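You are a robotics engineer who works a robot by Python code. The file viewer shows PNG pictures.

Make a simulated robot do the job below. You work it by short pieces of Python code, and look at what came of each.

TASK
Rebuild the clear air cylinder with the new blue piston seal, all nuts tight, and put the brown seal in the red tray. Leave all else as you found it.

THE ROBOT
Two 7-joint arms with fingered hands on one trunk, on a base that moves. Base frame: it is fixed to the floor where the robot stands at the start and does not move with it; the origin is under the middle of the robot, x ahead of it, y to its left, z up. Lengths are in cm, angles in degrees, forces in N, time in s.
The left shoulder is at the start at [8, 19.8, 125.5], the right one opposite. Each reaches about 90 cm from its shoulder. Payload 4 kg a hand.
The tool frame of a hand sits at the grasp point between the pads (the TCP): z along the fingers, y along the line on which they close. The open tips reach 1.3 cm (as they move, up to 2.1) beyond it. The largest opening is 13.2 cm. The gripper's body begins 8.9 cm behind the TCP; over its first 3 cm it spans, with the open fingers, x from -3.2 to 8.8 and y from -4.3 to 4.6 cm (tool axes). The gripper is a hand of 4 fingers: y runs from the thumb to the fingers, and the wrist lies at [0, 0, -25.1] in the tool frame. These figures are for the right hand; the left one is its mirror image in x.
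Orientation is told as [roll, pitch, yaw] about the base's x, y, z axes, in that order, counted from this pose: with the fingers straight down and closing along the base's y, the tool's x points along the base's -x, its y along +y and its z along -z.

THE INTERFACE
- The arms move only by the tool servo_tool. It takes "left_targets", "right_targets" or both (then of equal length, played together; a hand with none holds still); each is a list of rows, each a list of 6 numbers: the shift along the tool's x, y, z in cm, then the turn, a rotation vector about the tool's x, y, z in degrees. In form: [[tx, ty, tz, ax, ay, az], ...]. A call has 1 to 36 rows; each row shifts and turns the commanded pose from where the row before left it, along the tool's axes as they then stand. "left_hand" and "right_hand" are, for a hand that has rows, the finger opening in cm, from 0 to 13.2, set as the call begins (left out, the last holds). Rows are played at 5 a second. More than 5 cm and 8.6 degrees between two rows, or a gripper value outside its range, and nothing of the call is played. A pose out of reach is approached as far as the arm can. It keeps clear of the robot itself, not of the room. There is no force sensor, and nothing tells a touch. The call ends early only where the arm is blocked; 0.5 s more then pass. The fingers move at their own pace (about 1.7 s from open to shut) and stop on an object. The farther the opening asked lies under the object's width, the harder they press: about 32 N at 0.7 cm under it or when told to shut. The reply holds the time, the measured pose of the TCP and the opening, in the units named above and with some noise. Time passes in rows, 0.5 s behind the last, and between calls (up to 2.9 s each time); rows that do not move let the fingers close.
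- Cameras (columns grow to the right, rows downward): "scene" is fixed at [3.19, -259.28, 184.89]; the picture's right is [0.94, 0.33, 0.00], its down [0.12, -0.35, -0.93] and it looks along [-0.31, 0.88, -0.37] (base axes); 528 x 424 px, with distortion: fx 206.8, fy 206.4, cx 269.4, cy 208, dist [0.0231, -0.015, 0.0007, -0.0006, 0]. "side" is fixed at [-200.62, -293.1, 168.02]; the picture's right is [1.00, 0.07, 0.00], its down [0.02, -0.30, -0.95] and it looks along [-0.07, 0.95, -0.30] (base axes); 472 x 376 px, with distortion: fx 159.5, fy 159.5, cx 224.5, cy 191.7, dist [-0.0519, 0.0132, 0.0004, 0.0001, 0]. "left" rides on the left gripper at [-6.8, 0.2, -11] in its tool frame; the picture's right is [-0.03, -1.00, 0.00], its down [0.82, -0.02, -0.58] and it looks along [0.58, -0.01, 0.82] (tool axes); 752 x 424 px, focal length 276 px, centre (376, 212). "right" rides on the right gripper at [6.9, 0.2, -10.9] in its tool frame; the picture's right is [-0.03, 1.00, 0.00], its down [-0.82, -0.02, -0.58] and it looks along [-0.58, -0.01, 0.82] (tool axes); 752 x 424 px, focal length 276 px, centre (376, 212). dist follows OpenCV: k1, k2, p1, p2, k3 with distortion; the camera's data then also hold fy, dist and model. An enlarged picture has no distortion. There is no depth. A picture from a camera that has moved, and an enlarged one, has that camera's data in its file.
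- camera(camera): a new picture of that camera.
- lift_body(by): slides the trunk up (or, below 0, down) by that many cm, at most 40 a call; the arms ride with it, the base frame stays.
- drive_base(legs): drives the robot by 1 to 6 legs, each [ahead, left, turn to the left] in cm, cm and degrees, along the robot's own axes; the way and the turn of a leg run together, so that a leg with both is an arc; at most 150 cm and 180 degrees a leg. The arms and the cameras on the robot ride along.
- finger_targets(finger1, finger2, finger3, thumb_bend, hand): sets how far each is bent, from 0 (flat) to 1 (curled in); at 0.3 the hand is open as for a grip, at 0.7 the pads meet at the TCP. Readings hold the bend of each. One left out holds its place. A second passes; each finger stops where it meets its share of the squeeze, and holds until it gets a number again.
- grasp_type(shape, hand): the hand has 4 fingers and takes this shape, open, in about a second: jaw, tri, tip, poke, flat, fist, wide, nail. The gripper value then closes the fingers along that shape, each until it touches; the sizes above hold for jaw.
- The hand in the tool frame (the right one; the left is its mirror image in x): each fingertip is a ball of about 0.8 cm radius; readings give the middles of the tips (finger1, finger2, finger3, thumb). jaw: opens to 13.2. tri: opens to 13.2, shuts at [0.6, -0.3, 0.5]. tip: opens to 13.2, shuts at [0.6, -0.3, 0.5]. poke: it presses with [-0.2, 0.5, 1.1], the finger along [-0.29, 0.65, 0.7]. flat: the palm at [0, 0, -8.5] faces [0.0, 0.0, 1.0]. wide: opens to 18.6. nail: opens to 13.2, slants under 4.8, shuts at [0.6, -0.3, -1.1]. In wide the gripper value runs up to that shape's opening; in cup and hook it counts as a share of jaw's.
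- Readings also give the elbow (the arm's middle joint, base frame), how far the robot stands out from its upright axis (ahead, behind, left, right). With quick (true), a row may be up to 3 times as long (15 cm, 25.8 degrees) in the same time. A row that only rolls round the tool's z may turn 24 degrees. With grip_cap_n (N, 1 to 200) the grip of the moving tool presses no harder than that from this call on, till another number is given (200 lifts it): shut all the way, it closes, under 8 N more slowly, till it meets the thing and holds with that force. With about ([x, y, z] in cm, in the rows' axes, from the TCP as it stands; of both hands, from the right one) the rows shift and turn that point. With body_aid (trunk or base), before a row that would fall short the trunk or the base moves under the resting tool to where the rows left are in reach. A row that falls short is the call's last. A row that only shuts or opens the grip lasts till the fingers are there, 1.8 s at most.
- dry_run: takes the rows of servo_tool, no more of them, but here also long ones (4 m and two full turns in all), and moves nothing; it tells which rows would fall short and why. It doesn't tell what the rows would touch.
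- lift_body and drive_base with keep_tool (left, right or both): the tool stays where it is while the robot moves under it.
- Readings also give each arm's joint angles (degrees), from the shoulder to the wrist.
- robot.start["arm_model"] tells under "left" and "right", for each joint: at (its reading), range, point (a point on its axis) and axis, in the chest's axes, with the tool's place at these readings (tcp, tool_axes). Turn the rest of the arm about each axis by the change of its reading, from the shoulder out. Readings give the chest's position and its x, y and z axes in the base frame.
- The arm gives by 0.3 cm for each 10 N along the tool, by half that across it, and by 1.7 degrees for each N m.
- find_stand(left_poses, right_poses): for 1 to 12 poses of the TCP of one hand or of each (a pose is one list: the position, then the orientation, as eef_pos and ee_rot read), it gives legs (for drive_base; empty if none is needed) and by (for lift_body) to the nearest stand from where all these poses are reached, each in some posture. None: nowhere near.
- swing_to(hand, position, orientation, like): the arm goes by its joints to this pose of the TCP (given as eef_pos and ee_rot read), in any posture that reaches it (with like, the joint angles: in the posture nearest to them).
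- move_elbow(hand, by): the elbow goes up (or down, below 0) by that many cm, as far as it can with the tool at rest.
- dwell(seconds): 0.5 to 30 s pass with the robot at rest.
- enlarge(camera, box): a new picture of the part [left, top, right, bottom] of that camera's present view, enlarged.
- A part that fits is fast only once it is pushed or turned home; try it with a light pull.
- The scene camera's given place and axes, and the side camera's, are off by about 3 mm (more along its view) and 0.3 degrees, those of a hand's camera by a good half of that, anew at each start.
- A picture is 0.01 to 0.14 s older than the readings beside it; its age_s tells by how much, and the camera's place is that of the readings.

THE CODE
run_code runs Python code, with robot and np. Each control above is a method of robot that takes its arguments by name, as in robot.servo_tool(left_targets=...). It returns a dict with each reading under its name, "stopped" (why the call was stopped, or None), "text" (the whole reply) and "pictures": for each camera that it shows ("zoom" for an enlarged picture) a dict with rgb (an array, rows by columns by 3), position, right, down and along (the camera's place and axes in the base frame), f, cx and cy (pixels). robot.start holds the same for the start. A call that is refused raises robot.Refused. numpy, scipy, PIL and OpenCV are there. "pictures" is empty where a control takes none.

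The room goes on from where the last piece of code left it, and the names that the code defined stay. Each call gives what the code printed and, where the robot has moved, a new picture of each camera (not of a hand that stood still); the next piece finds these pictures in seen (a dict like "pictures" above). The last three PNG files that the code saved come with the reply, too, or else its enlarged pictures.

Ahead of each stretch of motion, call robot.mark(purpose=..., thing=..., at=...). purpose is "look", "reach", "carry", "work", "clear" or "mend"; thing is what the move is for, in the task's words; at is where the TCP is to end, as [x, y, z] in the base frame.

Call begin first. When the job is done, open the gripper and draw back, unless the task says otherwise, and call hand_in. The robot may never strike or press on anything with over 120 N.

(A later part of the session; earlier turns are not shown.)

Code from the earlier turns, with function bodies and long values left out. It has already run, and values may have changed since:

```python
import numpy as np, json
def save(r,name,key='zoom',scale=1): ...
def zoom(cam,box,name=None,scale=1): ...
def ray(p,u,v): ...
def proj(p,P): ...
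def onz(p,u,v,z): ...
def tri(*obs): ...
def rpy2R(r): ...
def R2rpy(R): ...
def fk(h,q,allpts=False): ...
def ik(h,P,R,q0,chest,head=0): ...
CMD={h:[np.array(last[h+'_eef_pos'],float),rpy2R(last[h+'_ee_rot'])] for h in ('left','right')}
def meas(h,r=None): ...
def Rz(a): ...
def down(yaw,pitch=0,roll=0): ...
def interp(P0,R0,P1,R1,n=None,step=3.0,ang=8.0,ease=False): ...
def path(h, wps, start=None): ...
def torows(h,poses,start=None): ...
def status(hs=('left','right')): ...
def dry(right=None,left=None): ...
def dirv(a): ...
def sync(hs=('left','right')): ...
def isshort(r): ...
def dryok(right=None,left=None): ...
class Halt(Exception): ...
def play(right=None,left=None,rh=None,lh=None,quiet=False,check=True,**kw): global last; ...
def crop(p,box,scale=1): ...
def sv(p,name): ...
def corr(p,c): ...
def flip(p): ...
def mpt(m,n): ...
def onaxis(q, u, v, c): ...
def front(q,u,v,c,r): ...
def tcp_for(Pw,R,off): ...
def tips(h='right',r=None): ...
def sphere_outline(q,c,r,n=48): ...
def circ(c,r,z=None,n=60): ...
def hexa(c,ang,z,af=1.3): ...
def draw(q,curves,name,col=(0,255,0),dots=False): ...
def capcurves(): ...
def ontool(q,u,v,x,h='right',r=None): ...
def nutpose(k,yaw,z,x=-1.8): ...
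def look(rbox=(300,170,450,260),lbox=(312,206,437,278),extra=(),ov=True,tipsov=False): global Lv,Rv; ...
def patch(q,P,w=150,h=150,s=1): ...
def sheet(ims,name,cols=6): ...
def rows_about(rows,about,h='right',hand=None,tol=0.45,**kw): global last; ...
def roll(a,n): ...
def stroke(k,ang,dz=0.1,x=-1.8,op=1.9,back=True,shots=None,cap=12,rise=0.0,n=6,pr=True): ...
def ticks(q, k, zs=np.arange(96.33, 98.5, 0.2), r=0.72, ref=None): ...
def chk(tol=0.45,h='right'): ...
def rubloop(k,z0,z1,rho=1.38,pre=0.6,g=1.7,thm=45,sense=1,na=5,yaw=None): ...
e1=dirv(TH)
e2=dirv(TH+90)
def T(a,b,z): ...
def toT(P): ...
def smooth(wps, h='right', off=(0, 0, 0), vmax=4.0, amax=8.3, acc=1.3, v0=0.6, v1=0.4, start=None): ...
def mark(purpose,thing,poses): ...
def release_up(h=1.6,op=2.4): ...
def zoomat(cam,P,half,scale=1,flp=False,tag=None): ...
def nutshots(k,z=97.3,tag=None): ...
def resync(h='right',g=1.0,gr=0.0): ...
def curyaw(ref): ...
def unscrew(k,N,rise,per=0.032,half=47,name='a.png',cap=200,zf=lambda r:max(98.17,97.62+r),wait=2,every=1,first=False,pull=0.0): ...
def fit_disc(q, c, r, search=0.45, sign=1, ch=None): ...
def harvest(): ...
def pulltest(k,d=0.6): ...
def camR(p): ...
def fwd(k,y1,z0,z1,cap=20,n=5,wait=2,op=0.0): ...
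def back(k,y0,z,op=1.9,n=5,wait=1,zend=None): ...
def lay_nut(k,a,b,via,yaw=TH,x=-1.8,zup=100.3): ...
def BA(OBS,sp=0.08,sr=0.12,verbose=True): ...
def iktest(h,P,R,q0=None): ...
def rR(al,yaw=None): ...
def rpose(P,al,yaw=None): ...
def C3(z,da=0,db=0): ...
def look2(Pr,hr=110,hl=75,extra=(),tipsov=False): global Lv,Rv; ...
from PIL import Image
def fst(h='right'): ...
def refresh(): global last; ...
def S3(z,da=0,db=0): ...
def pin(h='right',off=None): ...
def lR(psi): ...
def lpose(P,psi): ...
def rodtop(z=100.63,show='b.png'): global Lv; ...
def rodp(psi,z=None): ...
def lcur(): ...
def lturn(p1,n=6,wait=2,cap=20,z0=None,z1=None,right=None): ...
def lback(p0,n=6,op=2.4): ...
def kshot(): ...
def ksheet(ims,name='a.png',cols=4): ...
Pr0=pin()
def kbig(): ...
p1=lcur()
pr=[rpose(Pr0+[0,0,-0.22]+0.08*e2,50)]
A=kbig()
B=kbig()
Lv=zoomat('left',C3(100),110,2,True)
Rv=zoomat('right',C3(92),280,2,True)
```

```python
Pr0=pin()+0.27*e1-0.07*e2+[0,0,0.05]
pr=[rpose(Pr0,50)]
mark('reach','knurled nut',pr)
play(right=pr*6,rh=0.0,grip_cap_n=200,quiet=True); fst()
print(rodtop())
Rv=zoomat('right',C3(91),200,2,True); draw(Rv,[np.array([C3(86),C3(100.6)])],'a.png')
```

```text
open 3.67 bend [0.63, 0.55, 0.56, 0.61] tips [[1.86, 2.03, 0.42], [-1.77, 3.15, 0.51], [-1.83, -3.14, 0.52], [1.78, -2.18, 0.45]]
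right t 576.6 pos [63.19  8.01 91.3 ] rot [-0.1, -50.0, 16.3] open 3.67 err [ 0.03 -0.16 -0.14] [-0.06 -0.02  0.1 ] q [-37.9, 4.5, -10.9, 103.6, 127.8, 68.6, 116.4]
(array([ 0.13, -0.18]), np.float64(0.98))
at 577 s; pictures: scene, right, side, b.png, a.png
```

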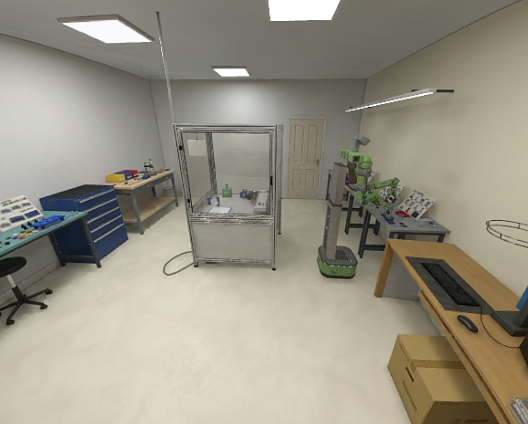

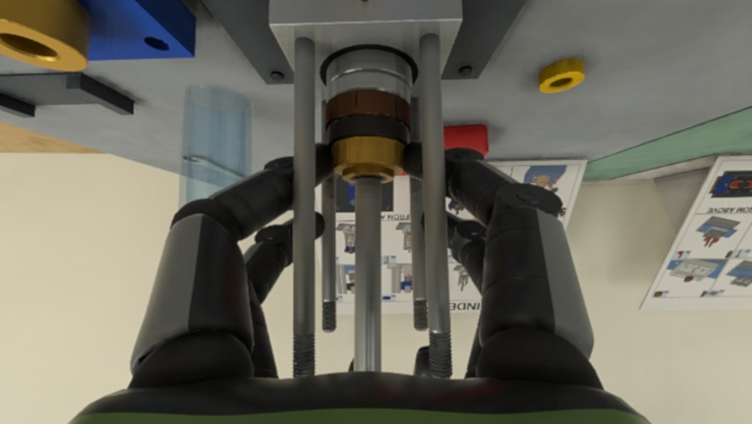

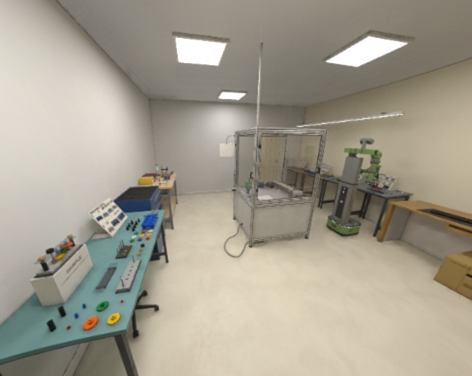

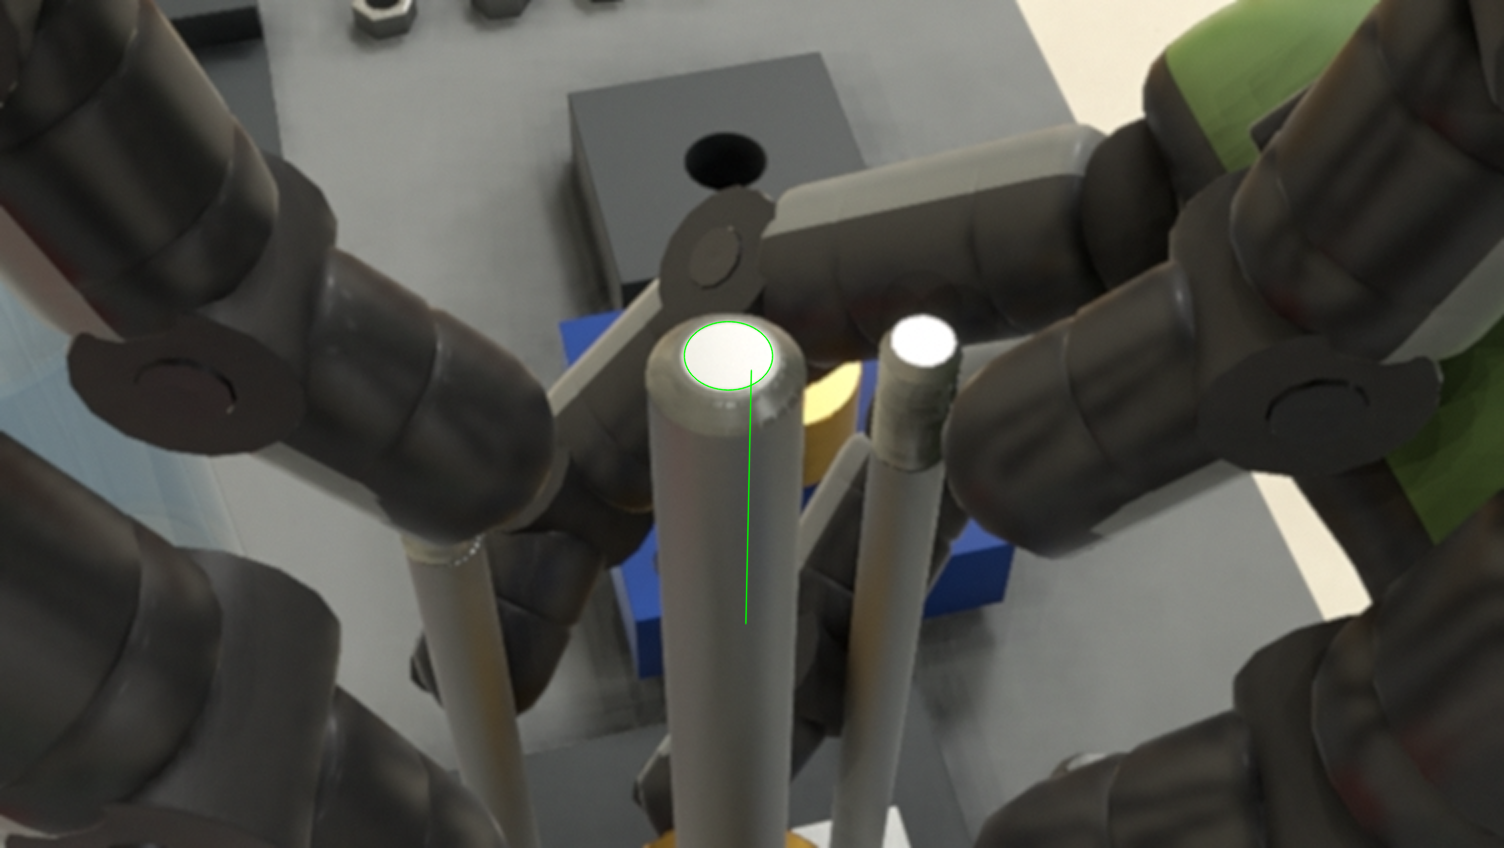

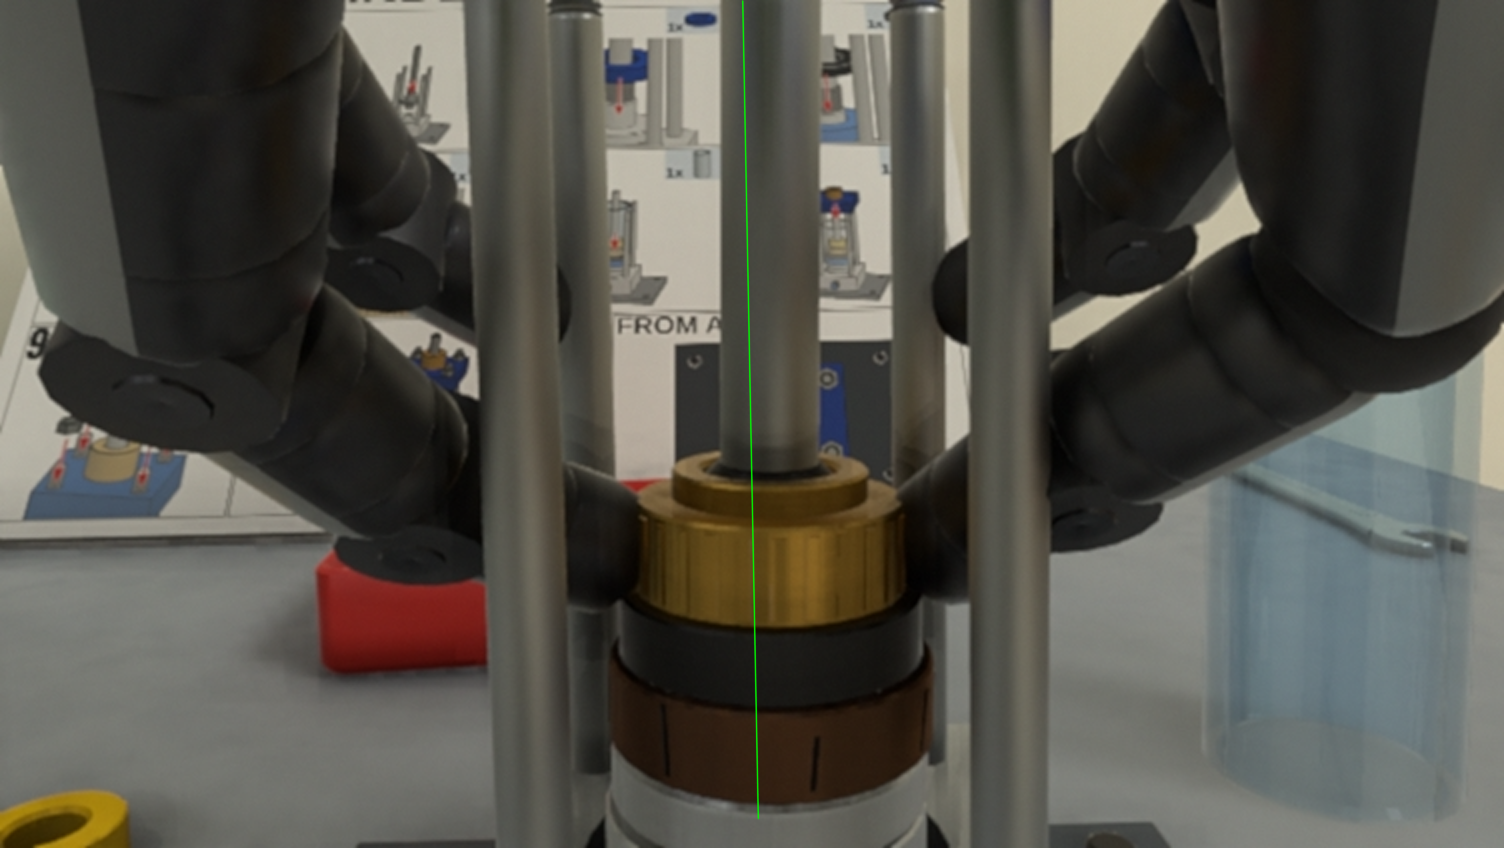

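```python
RAX=[0.1,-0.05]
robot.mark(purpose='work',thing='knurled nut',at=[round(float(v),2) for v in rodp(42.9)[0]])
play(left=[rodp(75)]*3,lh=0.0,grip_cap_n=200,quiet=True); fst('left')
A=kbig()
play(left=[rodp(y) for y in (70,63,56,49,42.9)],quiet=True); fst(); fst('left')
B=kbig(); ksheet([A,B],'a.png',2)
Lv=zoomat('left',C3(100),110,2,True); draw(Lv,[np.array([C3(97),C3(100.63)])],'b.png')
```

```text
open 0.2 bend [0.7, 0.75, 0.66, 0.7] tips [[-1.81, 0.85, 0.51], [1.73, -0.07, 0.04], [1.78, -1.49, 0.44], [-1.82, -0.67, 0.52]]
left t 578.5 pos [ 62.52   9.89 100.7 ] rot [0.0, -0.3, 91.5] open 0.2 err [-0.02  0.25  0.05] [0.3  0.01 0.38] q [-20.3, 13.2, 39.4, 59.9, 119.9, 147.3, -54.0]
open 3.83 bend [0.67, 0.58, 0.58, 0.6] tips [[1.76, 1.71, 0.01], [-1.76, 2.94, 0.39], [-1.84, -2.85, 0.27], [1.91, -2.41, 0.38]]
right t 580.0 pos [62.64  7.86 91.66] rot [0.1, -49.8, 16.5] open 3.83 err [-0.52 -0.31  0.22] [0.01 0.21 0.46] q [-38.0, 3.7, -10.7, 104.8, 128.3, 69.3, 115.5]
open 0.25 bend [0.7, 0.75, 0.66, 0.7] tips [[-1.81, 0.85, 0.51], [1.81, -0.14, 0.0], [1.79, -1.58, 0.36], [-1.82, -0.67, 0.52]]
left t 580.0 pos [ 63.78   9.85 100.79] rot [-0.1, -0.4, 59.5] open 0.25 err [0.28 0.47 0.14] [ 0.29 -0.29  0.48] q [-20.3, 13.9, 42.7, 53.7, 124.0, 142.2, -82.0]
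at 580 s; pictures: scene, right, left, side, a.png, b.png
```

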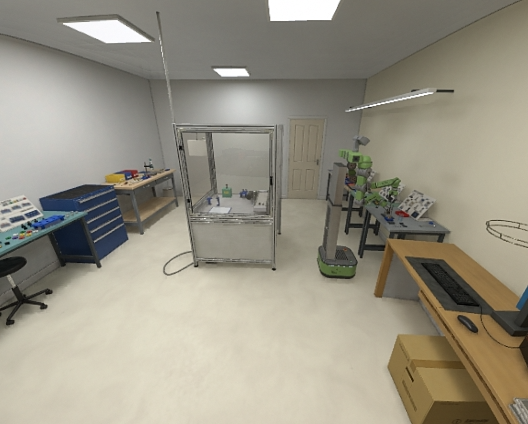

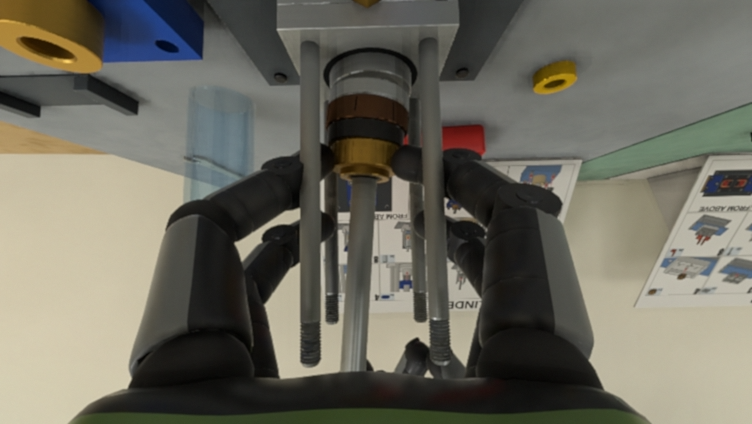

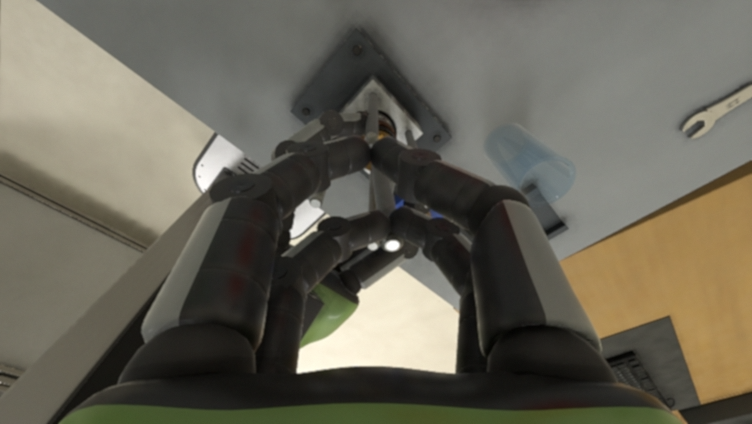

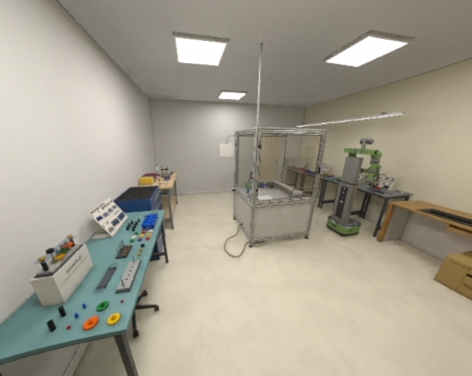

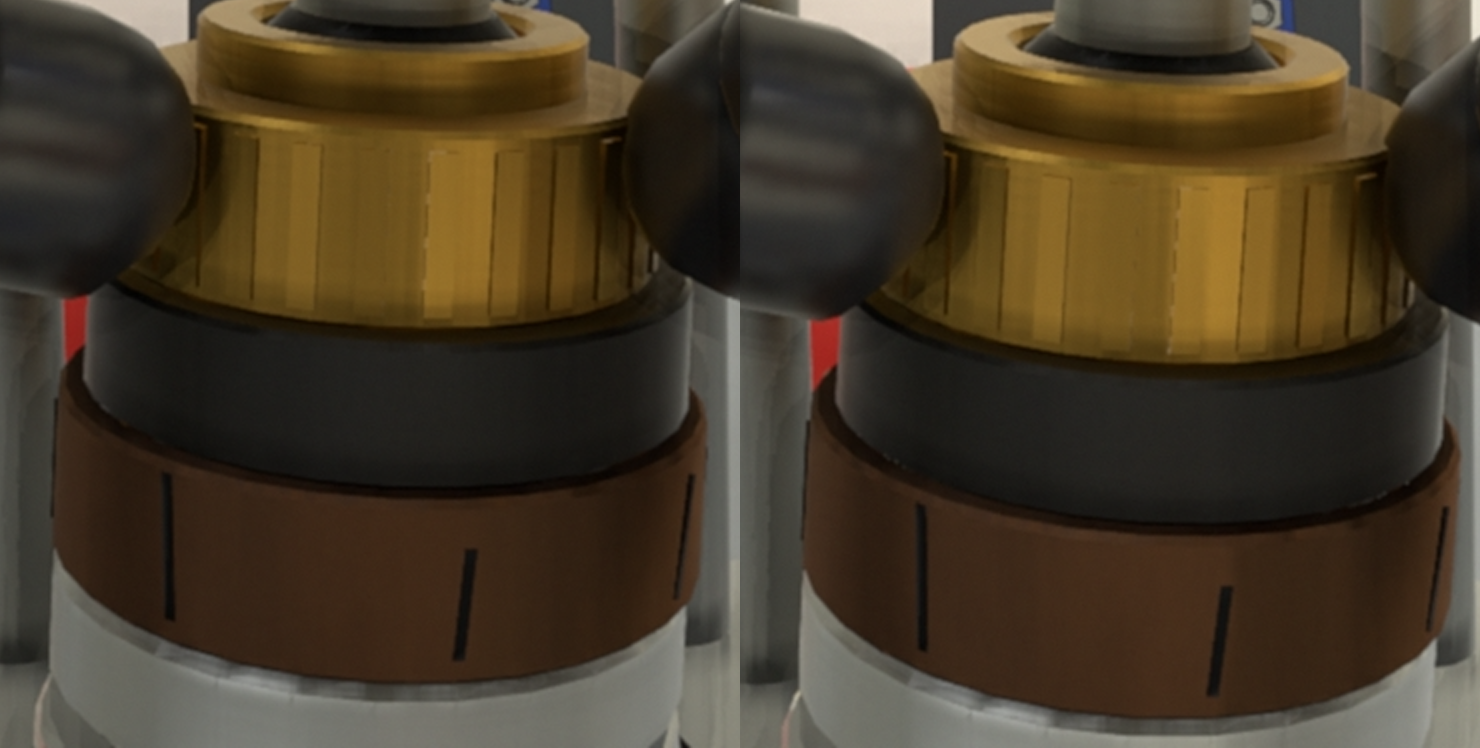

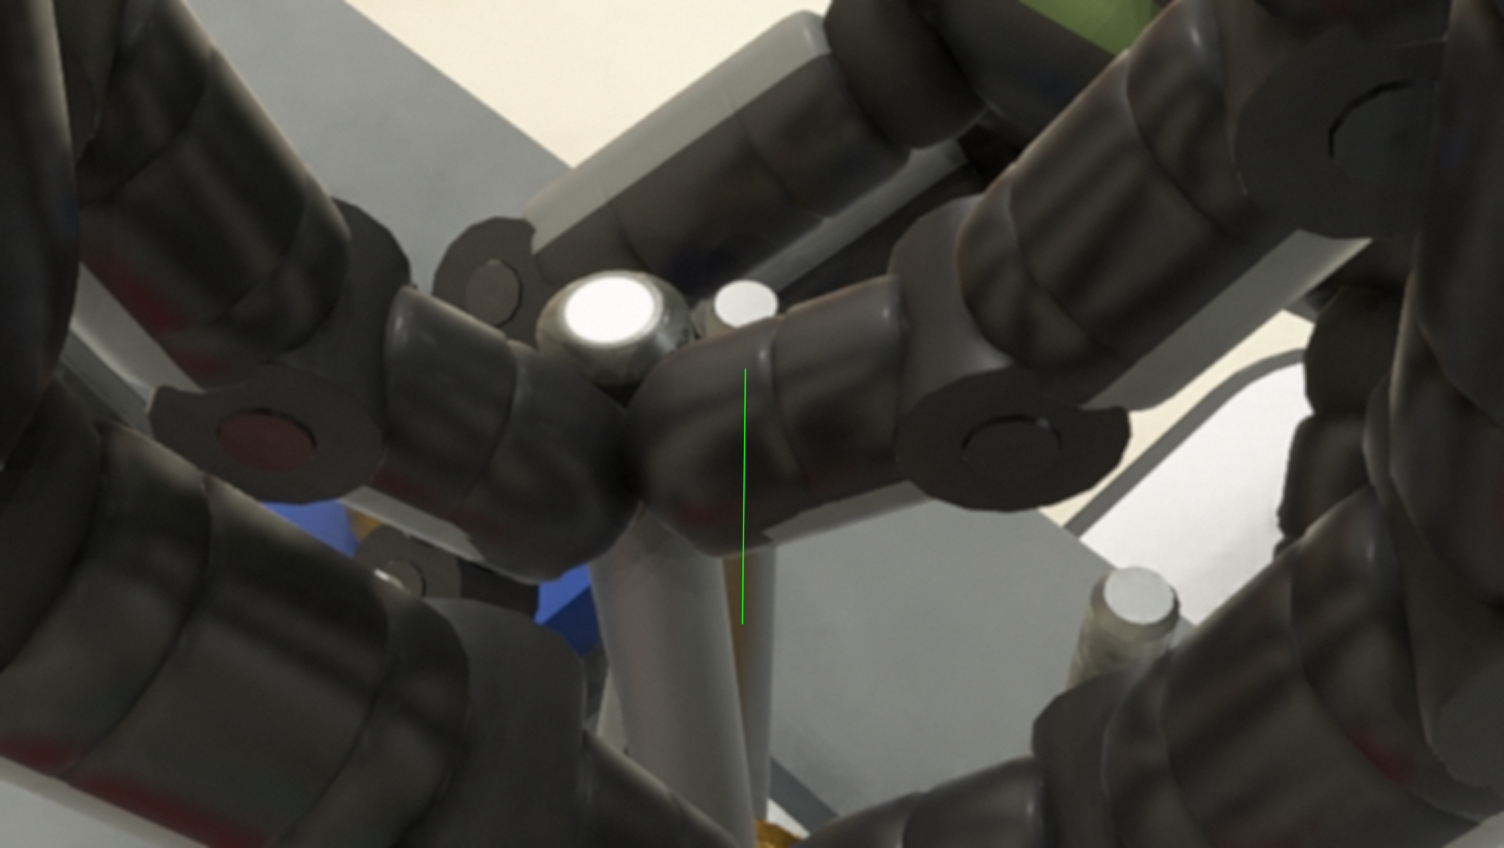

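```python
robot.mark(purpose='mend',thing='knurled nut',at=[round(float(v),2) for v in CMD['right'][0]])
play(left=[rodp(42.9)]*2+[rodp(y) for y in (51,59,67,75,75)],right=[tuple(CMD['right'])],lh=3.0,rh=5.9,quiet=True); fst(); fst('left')
print([toT(t).round(2) for t in tips()])
Rv=zoomat('right',C3(91),200,2,True); draw(Rv,[np.array([C3(86),C3(100.6)])],'a.png')
print(rodtop())
```

```text
open 5.99 bend [0.52, 0.52, 0.52, 0.52] tips [[1.82, 3.79, 0.53], [-1.81, 3.78, 0.6], [-1.81, -3.86, 0.55], [1.91, -3.8, 0.57]]
right t 582.2 pos [63.03  8.14 91.39] rot [-0.2, -50.0, 16.2] open 5.99 err [-0.13 -0.03 -0.05] [-0.12 -0.04 -0.07] q [-38.1, 4.6, -10.9, 103.5, 127.5, 69.0, 116.6]
open 3.0 bend [0.61, 0.61, 0.61, 0.61] tips [[-1.81, 2.24, 0.55], [1.82, 2.28, 0.54], [1.82, -2.26, 0.45], [-1.74, -2.35, 0.53]]
left t 582.2 pos [ 62.44   9.64 100.67] rot [-0.1, 0.0, 91.4] open 3.0 err [-0.1   0.    0.02] [ 0.   -0.1   0.28] q [-20.4, 12.2, 40.2, 60.4, 120.1, 147.6, -54.1]
[array([12.59, 38.59, 89.65]), array([14.97, 38.57, 92.38]), array([14.9 , 30.93, 92.43]), array([12.52, 31.  , 89.57])]
(array([0.08, 0.3 ]), np.float64(0.94))
at 582 s; pictures: scene, right, left, side, a.png, b.png
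```

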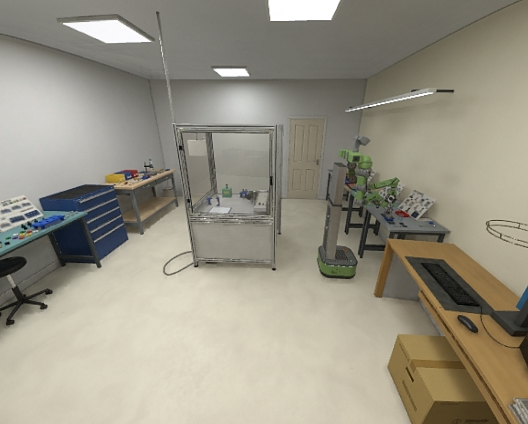

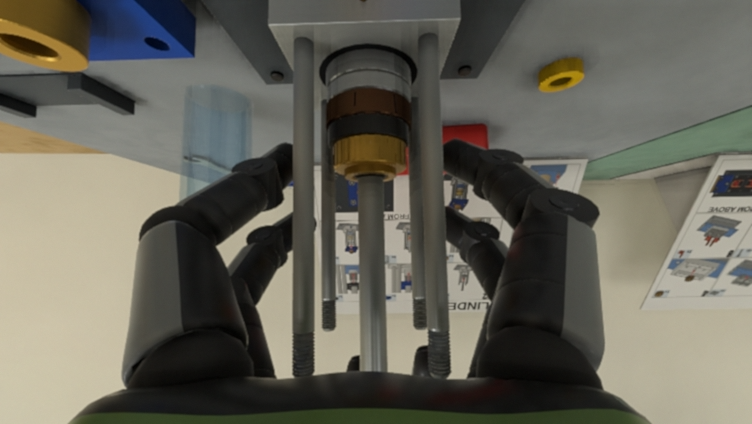

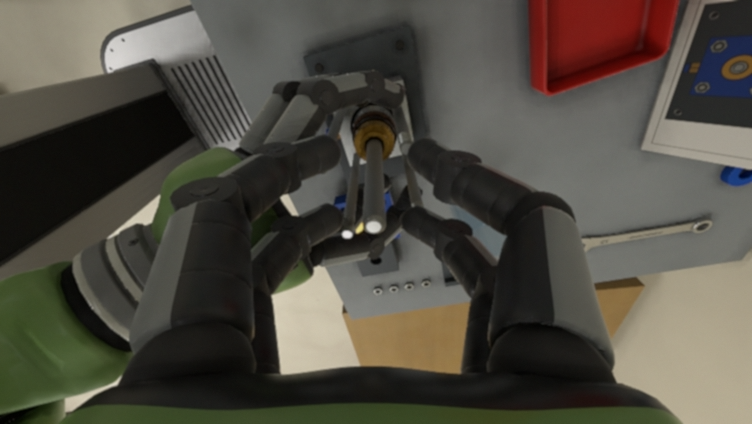

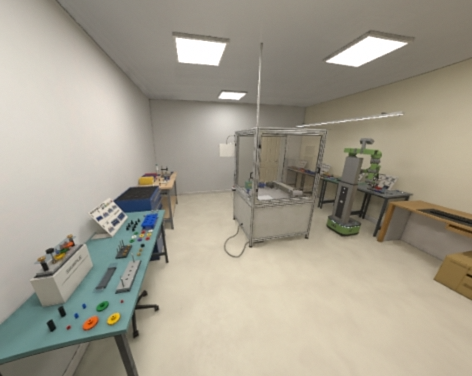

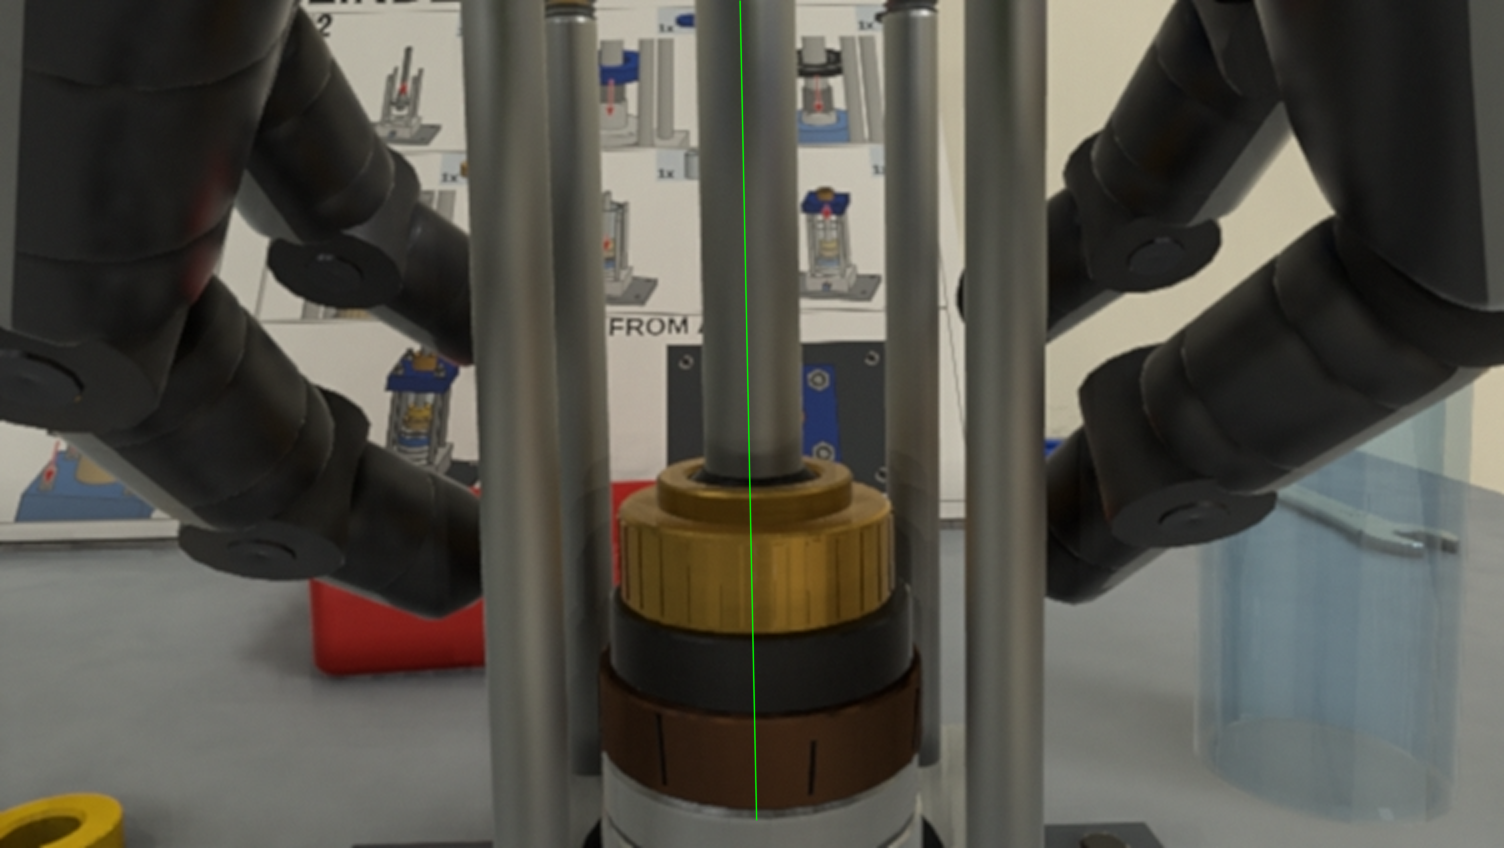

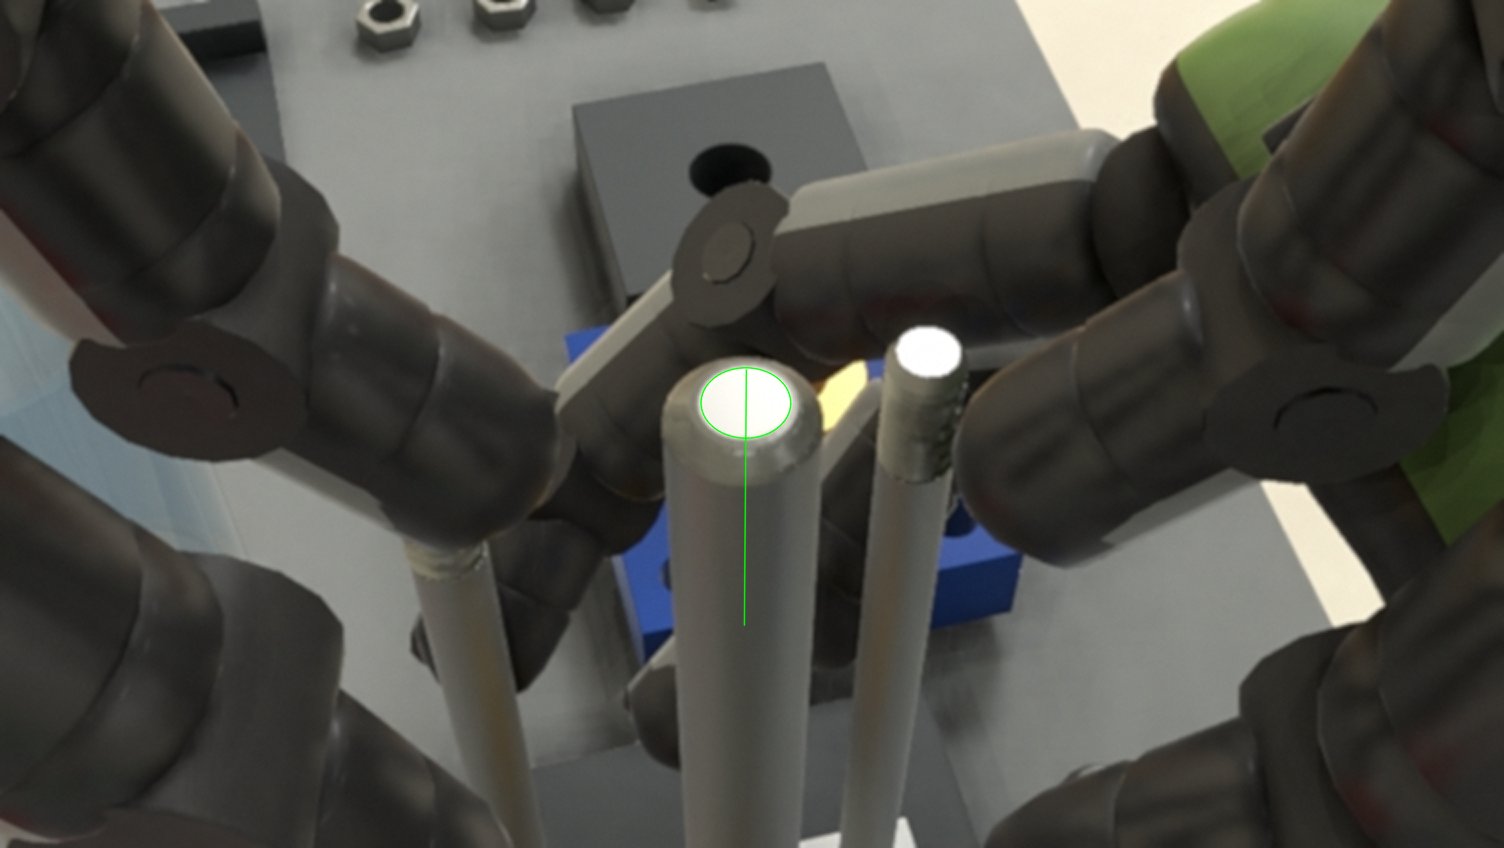

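```python
RAX=[0.1,0.1]
Pr0=pin()+0.25*e1-0.05*e2
robot.mark(purpose='reach',thing='piston rod',at=[round(float(v),2) for v in rodp(75)[0]])
play(left=[rodp(75)]*3,right=[rpose(Pr0,50)],lh=0.0,grip_cap_n=200,quiet=True); fst('left')
mark('reach','knurled nut',[rpose(Pr0,50)])
play(right=[rpose(Pr0,50)]*8,rh=0.0,grip_cap_n=18,quiet=True); fst(); fst('left')
A=kbig(); ksheet([A],'a.png')
Lv=zoomat('left',C3(100),110,2,True); draw(Lv,[np.array([C3(97),C3(100.63)])],'b.png')
```

```text
open 0.69 bend [0.68, 0.67, 0.67, 0.67] tips [[-1.76, 1.09, 0.49], [1.83, 1.16, 0.61], [1.79, -1.27, 0.62], [-1.83, -1.24, 0.47]]
left t 583.3 pos [ 62.42   9.66 100.68] rot [-0.2, 0.1, 91.2] open 0.69 err [-0.08 -0.12  0.03] [-0.1  -0.2   0.08] q [-20.3, 12.2, 40.3, 60.3, 120.0, 147.7, -54.4]
open 3.72 bend [0.65, 0.56, 0.54, 0.6] tips [[1.81, 1.92, 0.27], [-1.81, 3.19, 0.48], [-1.82, -3.42, 0.52], [1.88, -2.28, 0.53]]
right t 586.5 pos [63.22  8.18 91.6 ] rot [0.3, -49.6, 16.2] open 3.72 err [-0.19 -0.01  0.16] [0.07 0.44 0.31] q [-37.7, 4.9, -10.7, 103.6, 128.4, 69.3, 115.5]
open 0.0 bend [0.66, 0.7, 0.68, 0.84] tips [[-1.81, 1.41, 0.83], [1.82, 0.89, 0.37], [1.84, -1.18, 0.52], [-1.77, 1.47, -1.23]]
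left t 586.5 pos [ 62.46   9.69 100.57] rot [-0.2, 0.0, 91.3] open 0.0 err [-0.04 -0.09 -0.08] [ 0.   -0.2   0.18] q [-20.4, 12.4, 40.0, 60.3, 120.2, 147.4, -54.1]
at 587 s; pictures: scene, right, left, side, a.png, b.png
```

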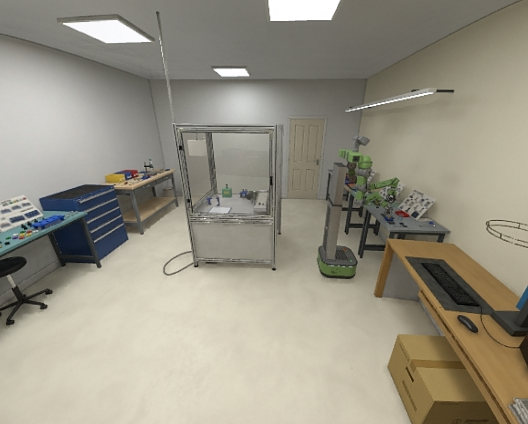

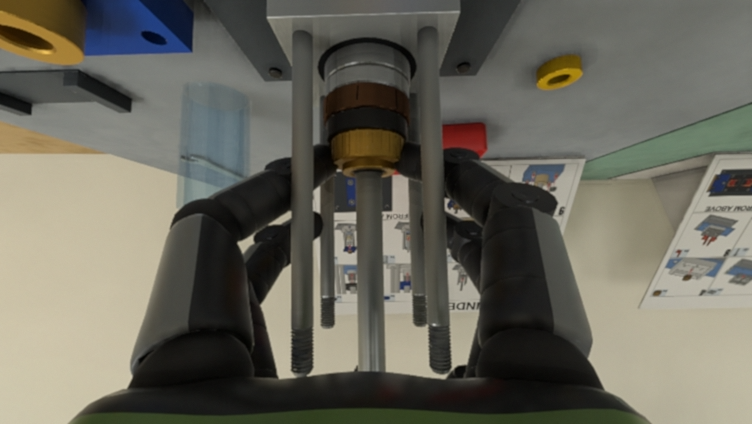

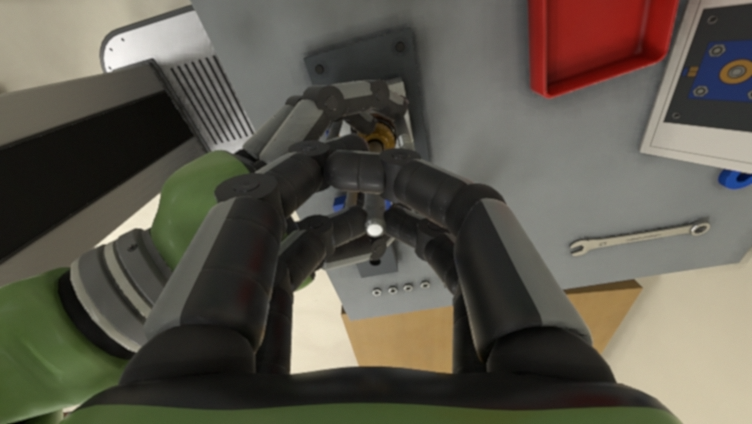

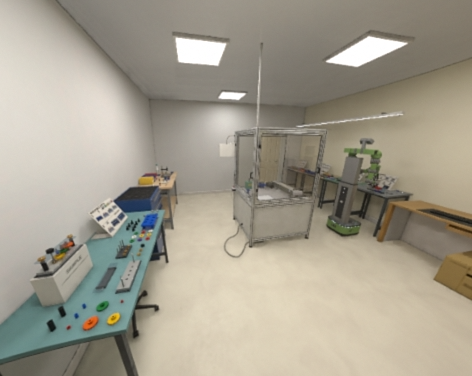

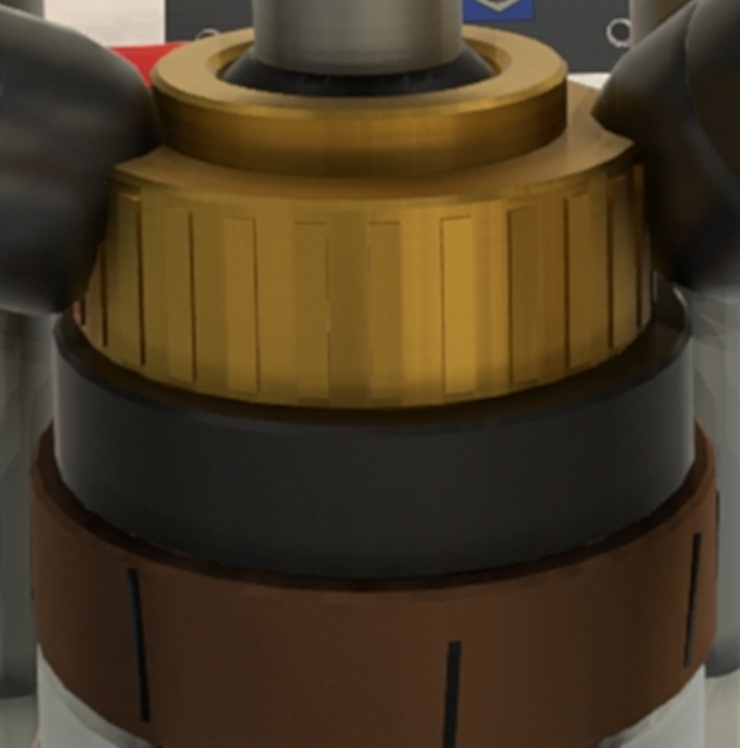

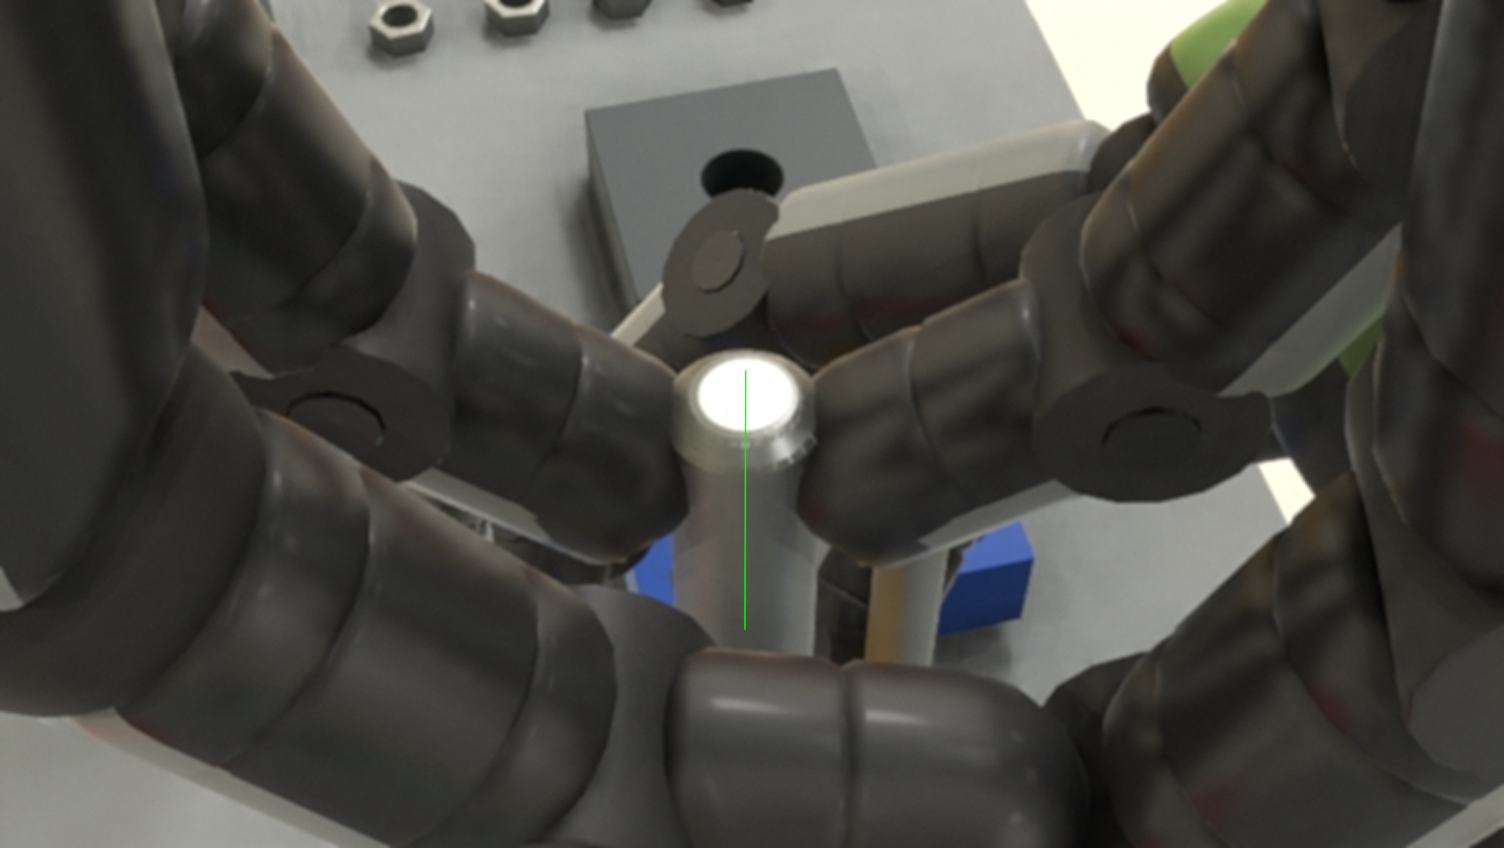

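```python
robot.mark(purpose='work',thing='knurled nut',at=[round(float(v),2) for v in rodp(42.9)[0]])
A=kbig()
play(left=[rodp(y) for y in (70,63,56,49,42.9)],quiet=True); fst(); fst('left')
B=kbig(); ksheet([A,B],'a.png',2)
Lv=zoomat('left',C3(100),110,2,True); draw(Lv,[np.array([C3(97),C3(100.63)])],'b.png')
```

```text
open 3.5 bend [0.66, 0.56, 0.55, 0.61] tips [[1.81, 1.71, 0.35], [-1.81, 3.19, 0.48], [-1.78, -3.29, 0.55], [1.83, -1.9, 0.37]]
right t 589.4 pos [63.35  8.23 91.54] rot [0.4, -50.2, 16.5] open 3.5 err [-0.06  0.04  0.1 ] [ 0.3  -0.12  0.69] q [-37.5, 4.6, -10.8, 103.6, 128.6, 68.1, 115.8]
open 0.0 bend [0.7, 0.7, 0.68, 0.86] tips [[-1.82, 0.82, 0.64], [1.82, 0.89, 0.37], [1.84, -1.18, 0.52], [-1.75, 1.34, -1.15]]
left t 589.4 pos [ 63.47   9.34 100.62] rot [0.1, -0.3, 59.2] open 0.0 err [ 0.01 -0.18 -0.03] [ 0.31 -0.07  0.18] q [-20.6, 13.5, 43.4, 53.4, 123.8, 142.6, -82.2]
at 591 s; pictures: scene, left, side, a.png, b.png
```

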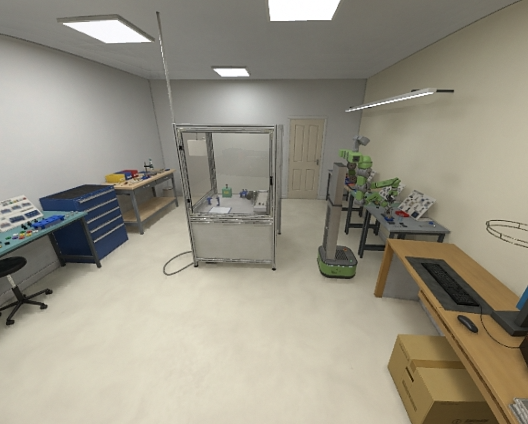

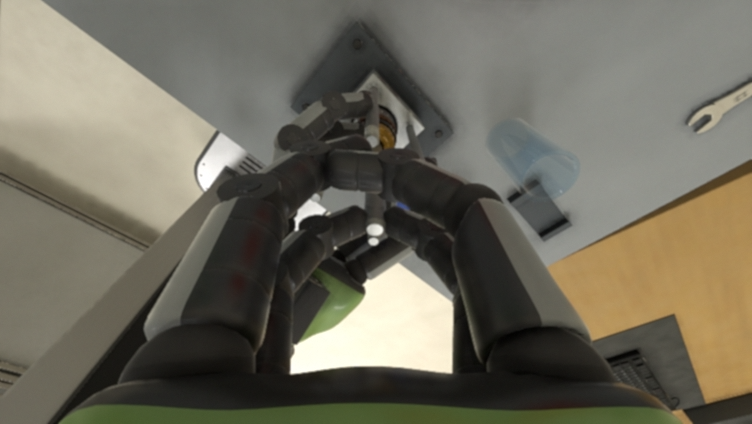

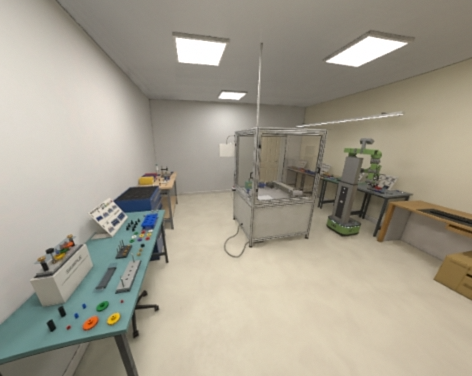

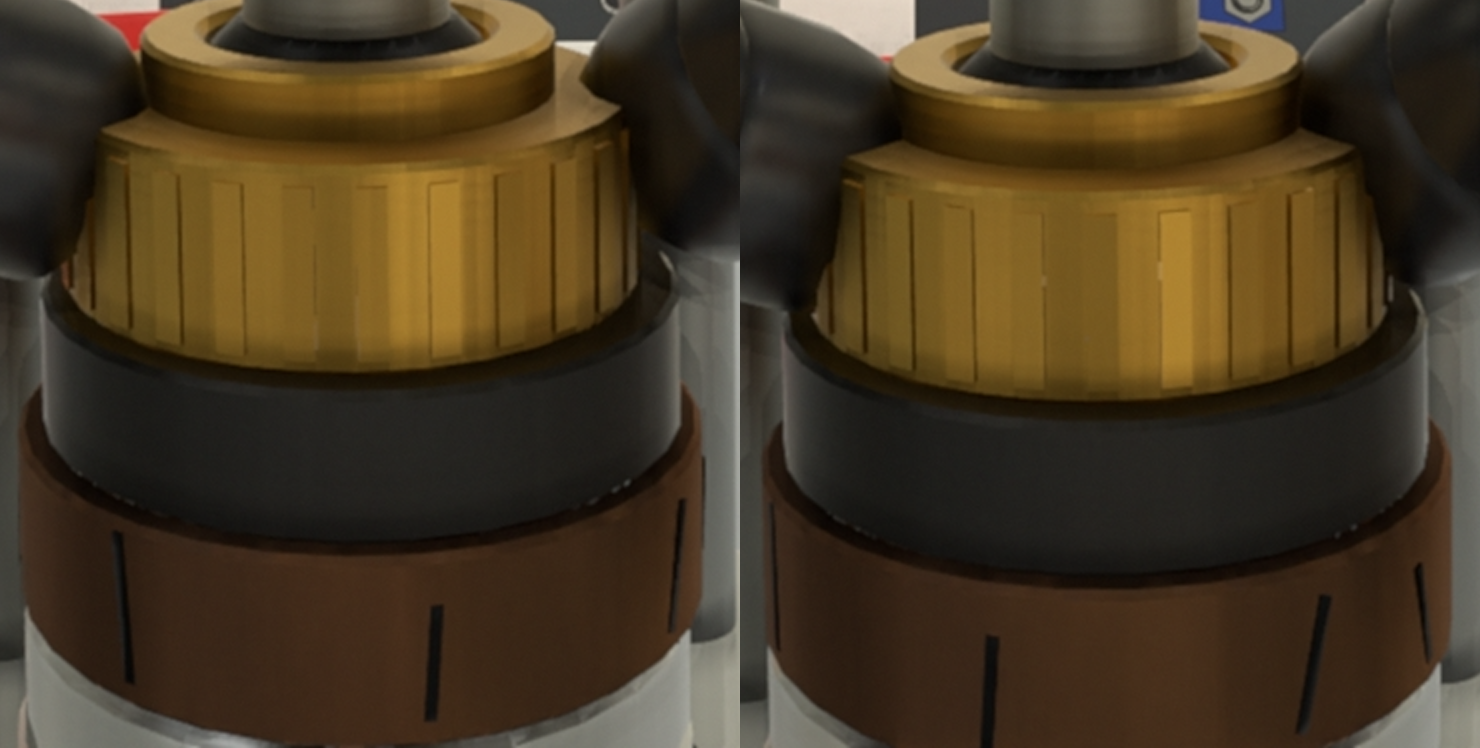

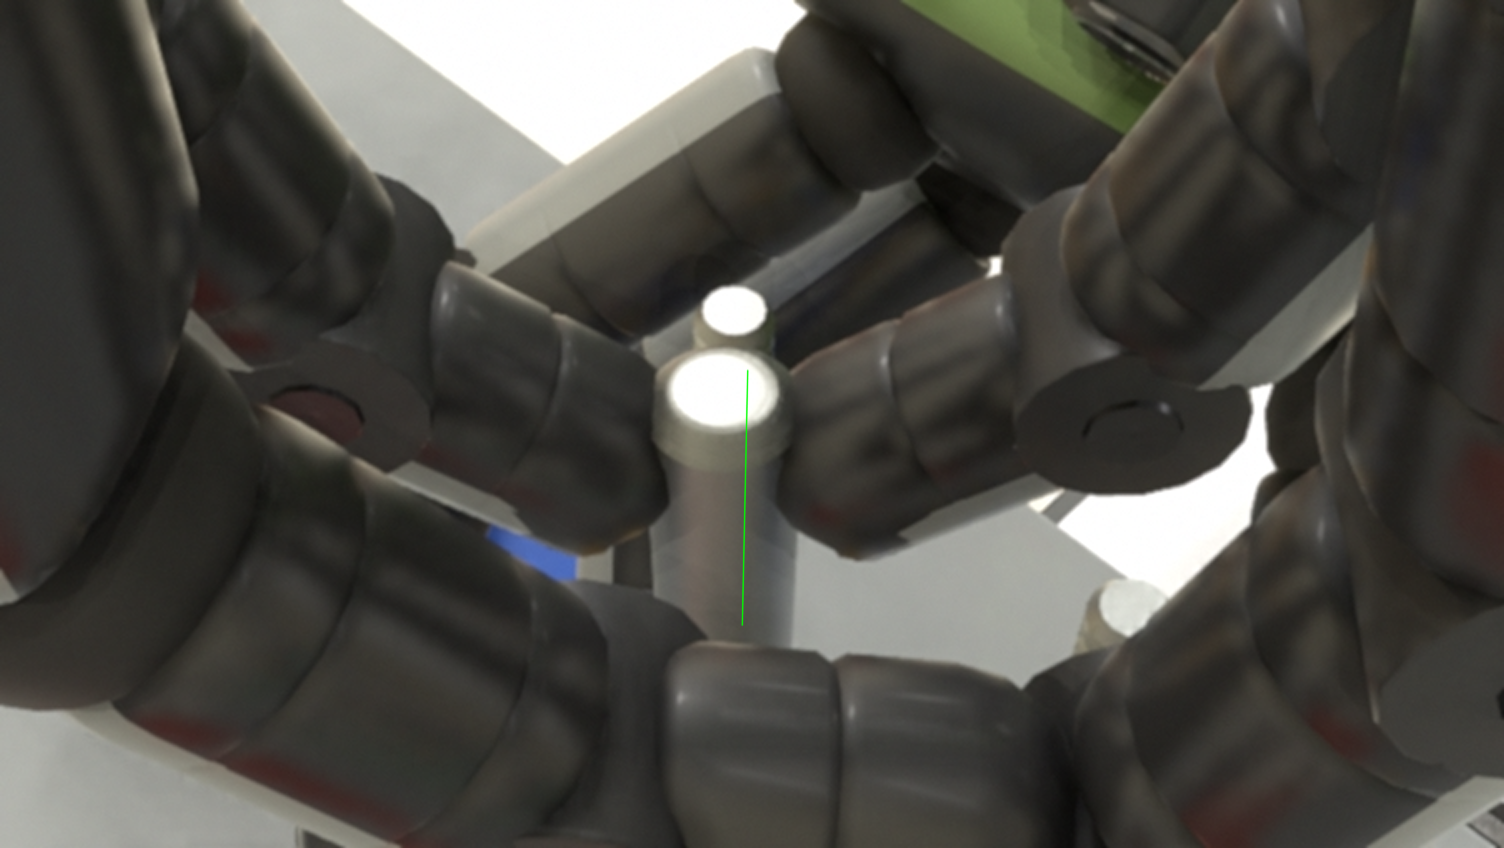

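```python
robot.mark(purpose='work',thing='knurled nut',at=[round(float(v),2) for v in rodp(29)[0]])
A=kbig()
play(left=[rodp(y) for y in (39,36)],quiet=True)
B=kbig()
play(left=[rodp(y) for y in (32,29)],quiet=True); fst(); fst('left')
C=kbig(); ksheet([A,B],'a.png',2); ksheet([B,C],'b.png',2)
```

```text
open 3.51 bend [0.65, 0.56, 0.55, 0.61] tips [[1.81, 1.71, 0.35], [-1.81, 3.19, 0.48], [-1.78, -3.29, 0.55], [1.95, -1.92, 0.38]]
right t 593.2 pos [63.37  8.23 91.55] rot [0.5, -50.2, 16.6] open 3.51 err [-0.04  0.04  0.11] [ 0.36 -0.1   0.86] q [-37.5, 4.5, -10.8, 103.6, 128.6, 67.9, 115.9]
open 6.2 bend [0.7, 0.7, 0.68, 0.88] tips [[-1.82, 0.82, 0.64], [1.82, 0.89, 0.37], [1.84, -1.18, 0.52], [-1.87, 1.24, -1.11]]
left t 593.2 pos [ 63.72   9.17 100.58] rot [0.1, -0.3, 45.6] open 6.2 err [-0.08 -0.09 -0.07] [ 0.28 -0.14  0.48] q [-20.9, 13.6, 44.8, 51.0, 125.3, 140.6, -94.1]
at 594 s; pictures: scene, left, side, a.png, b.png
```

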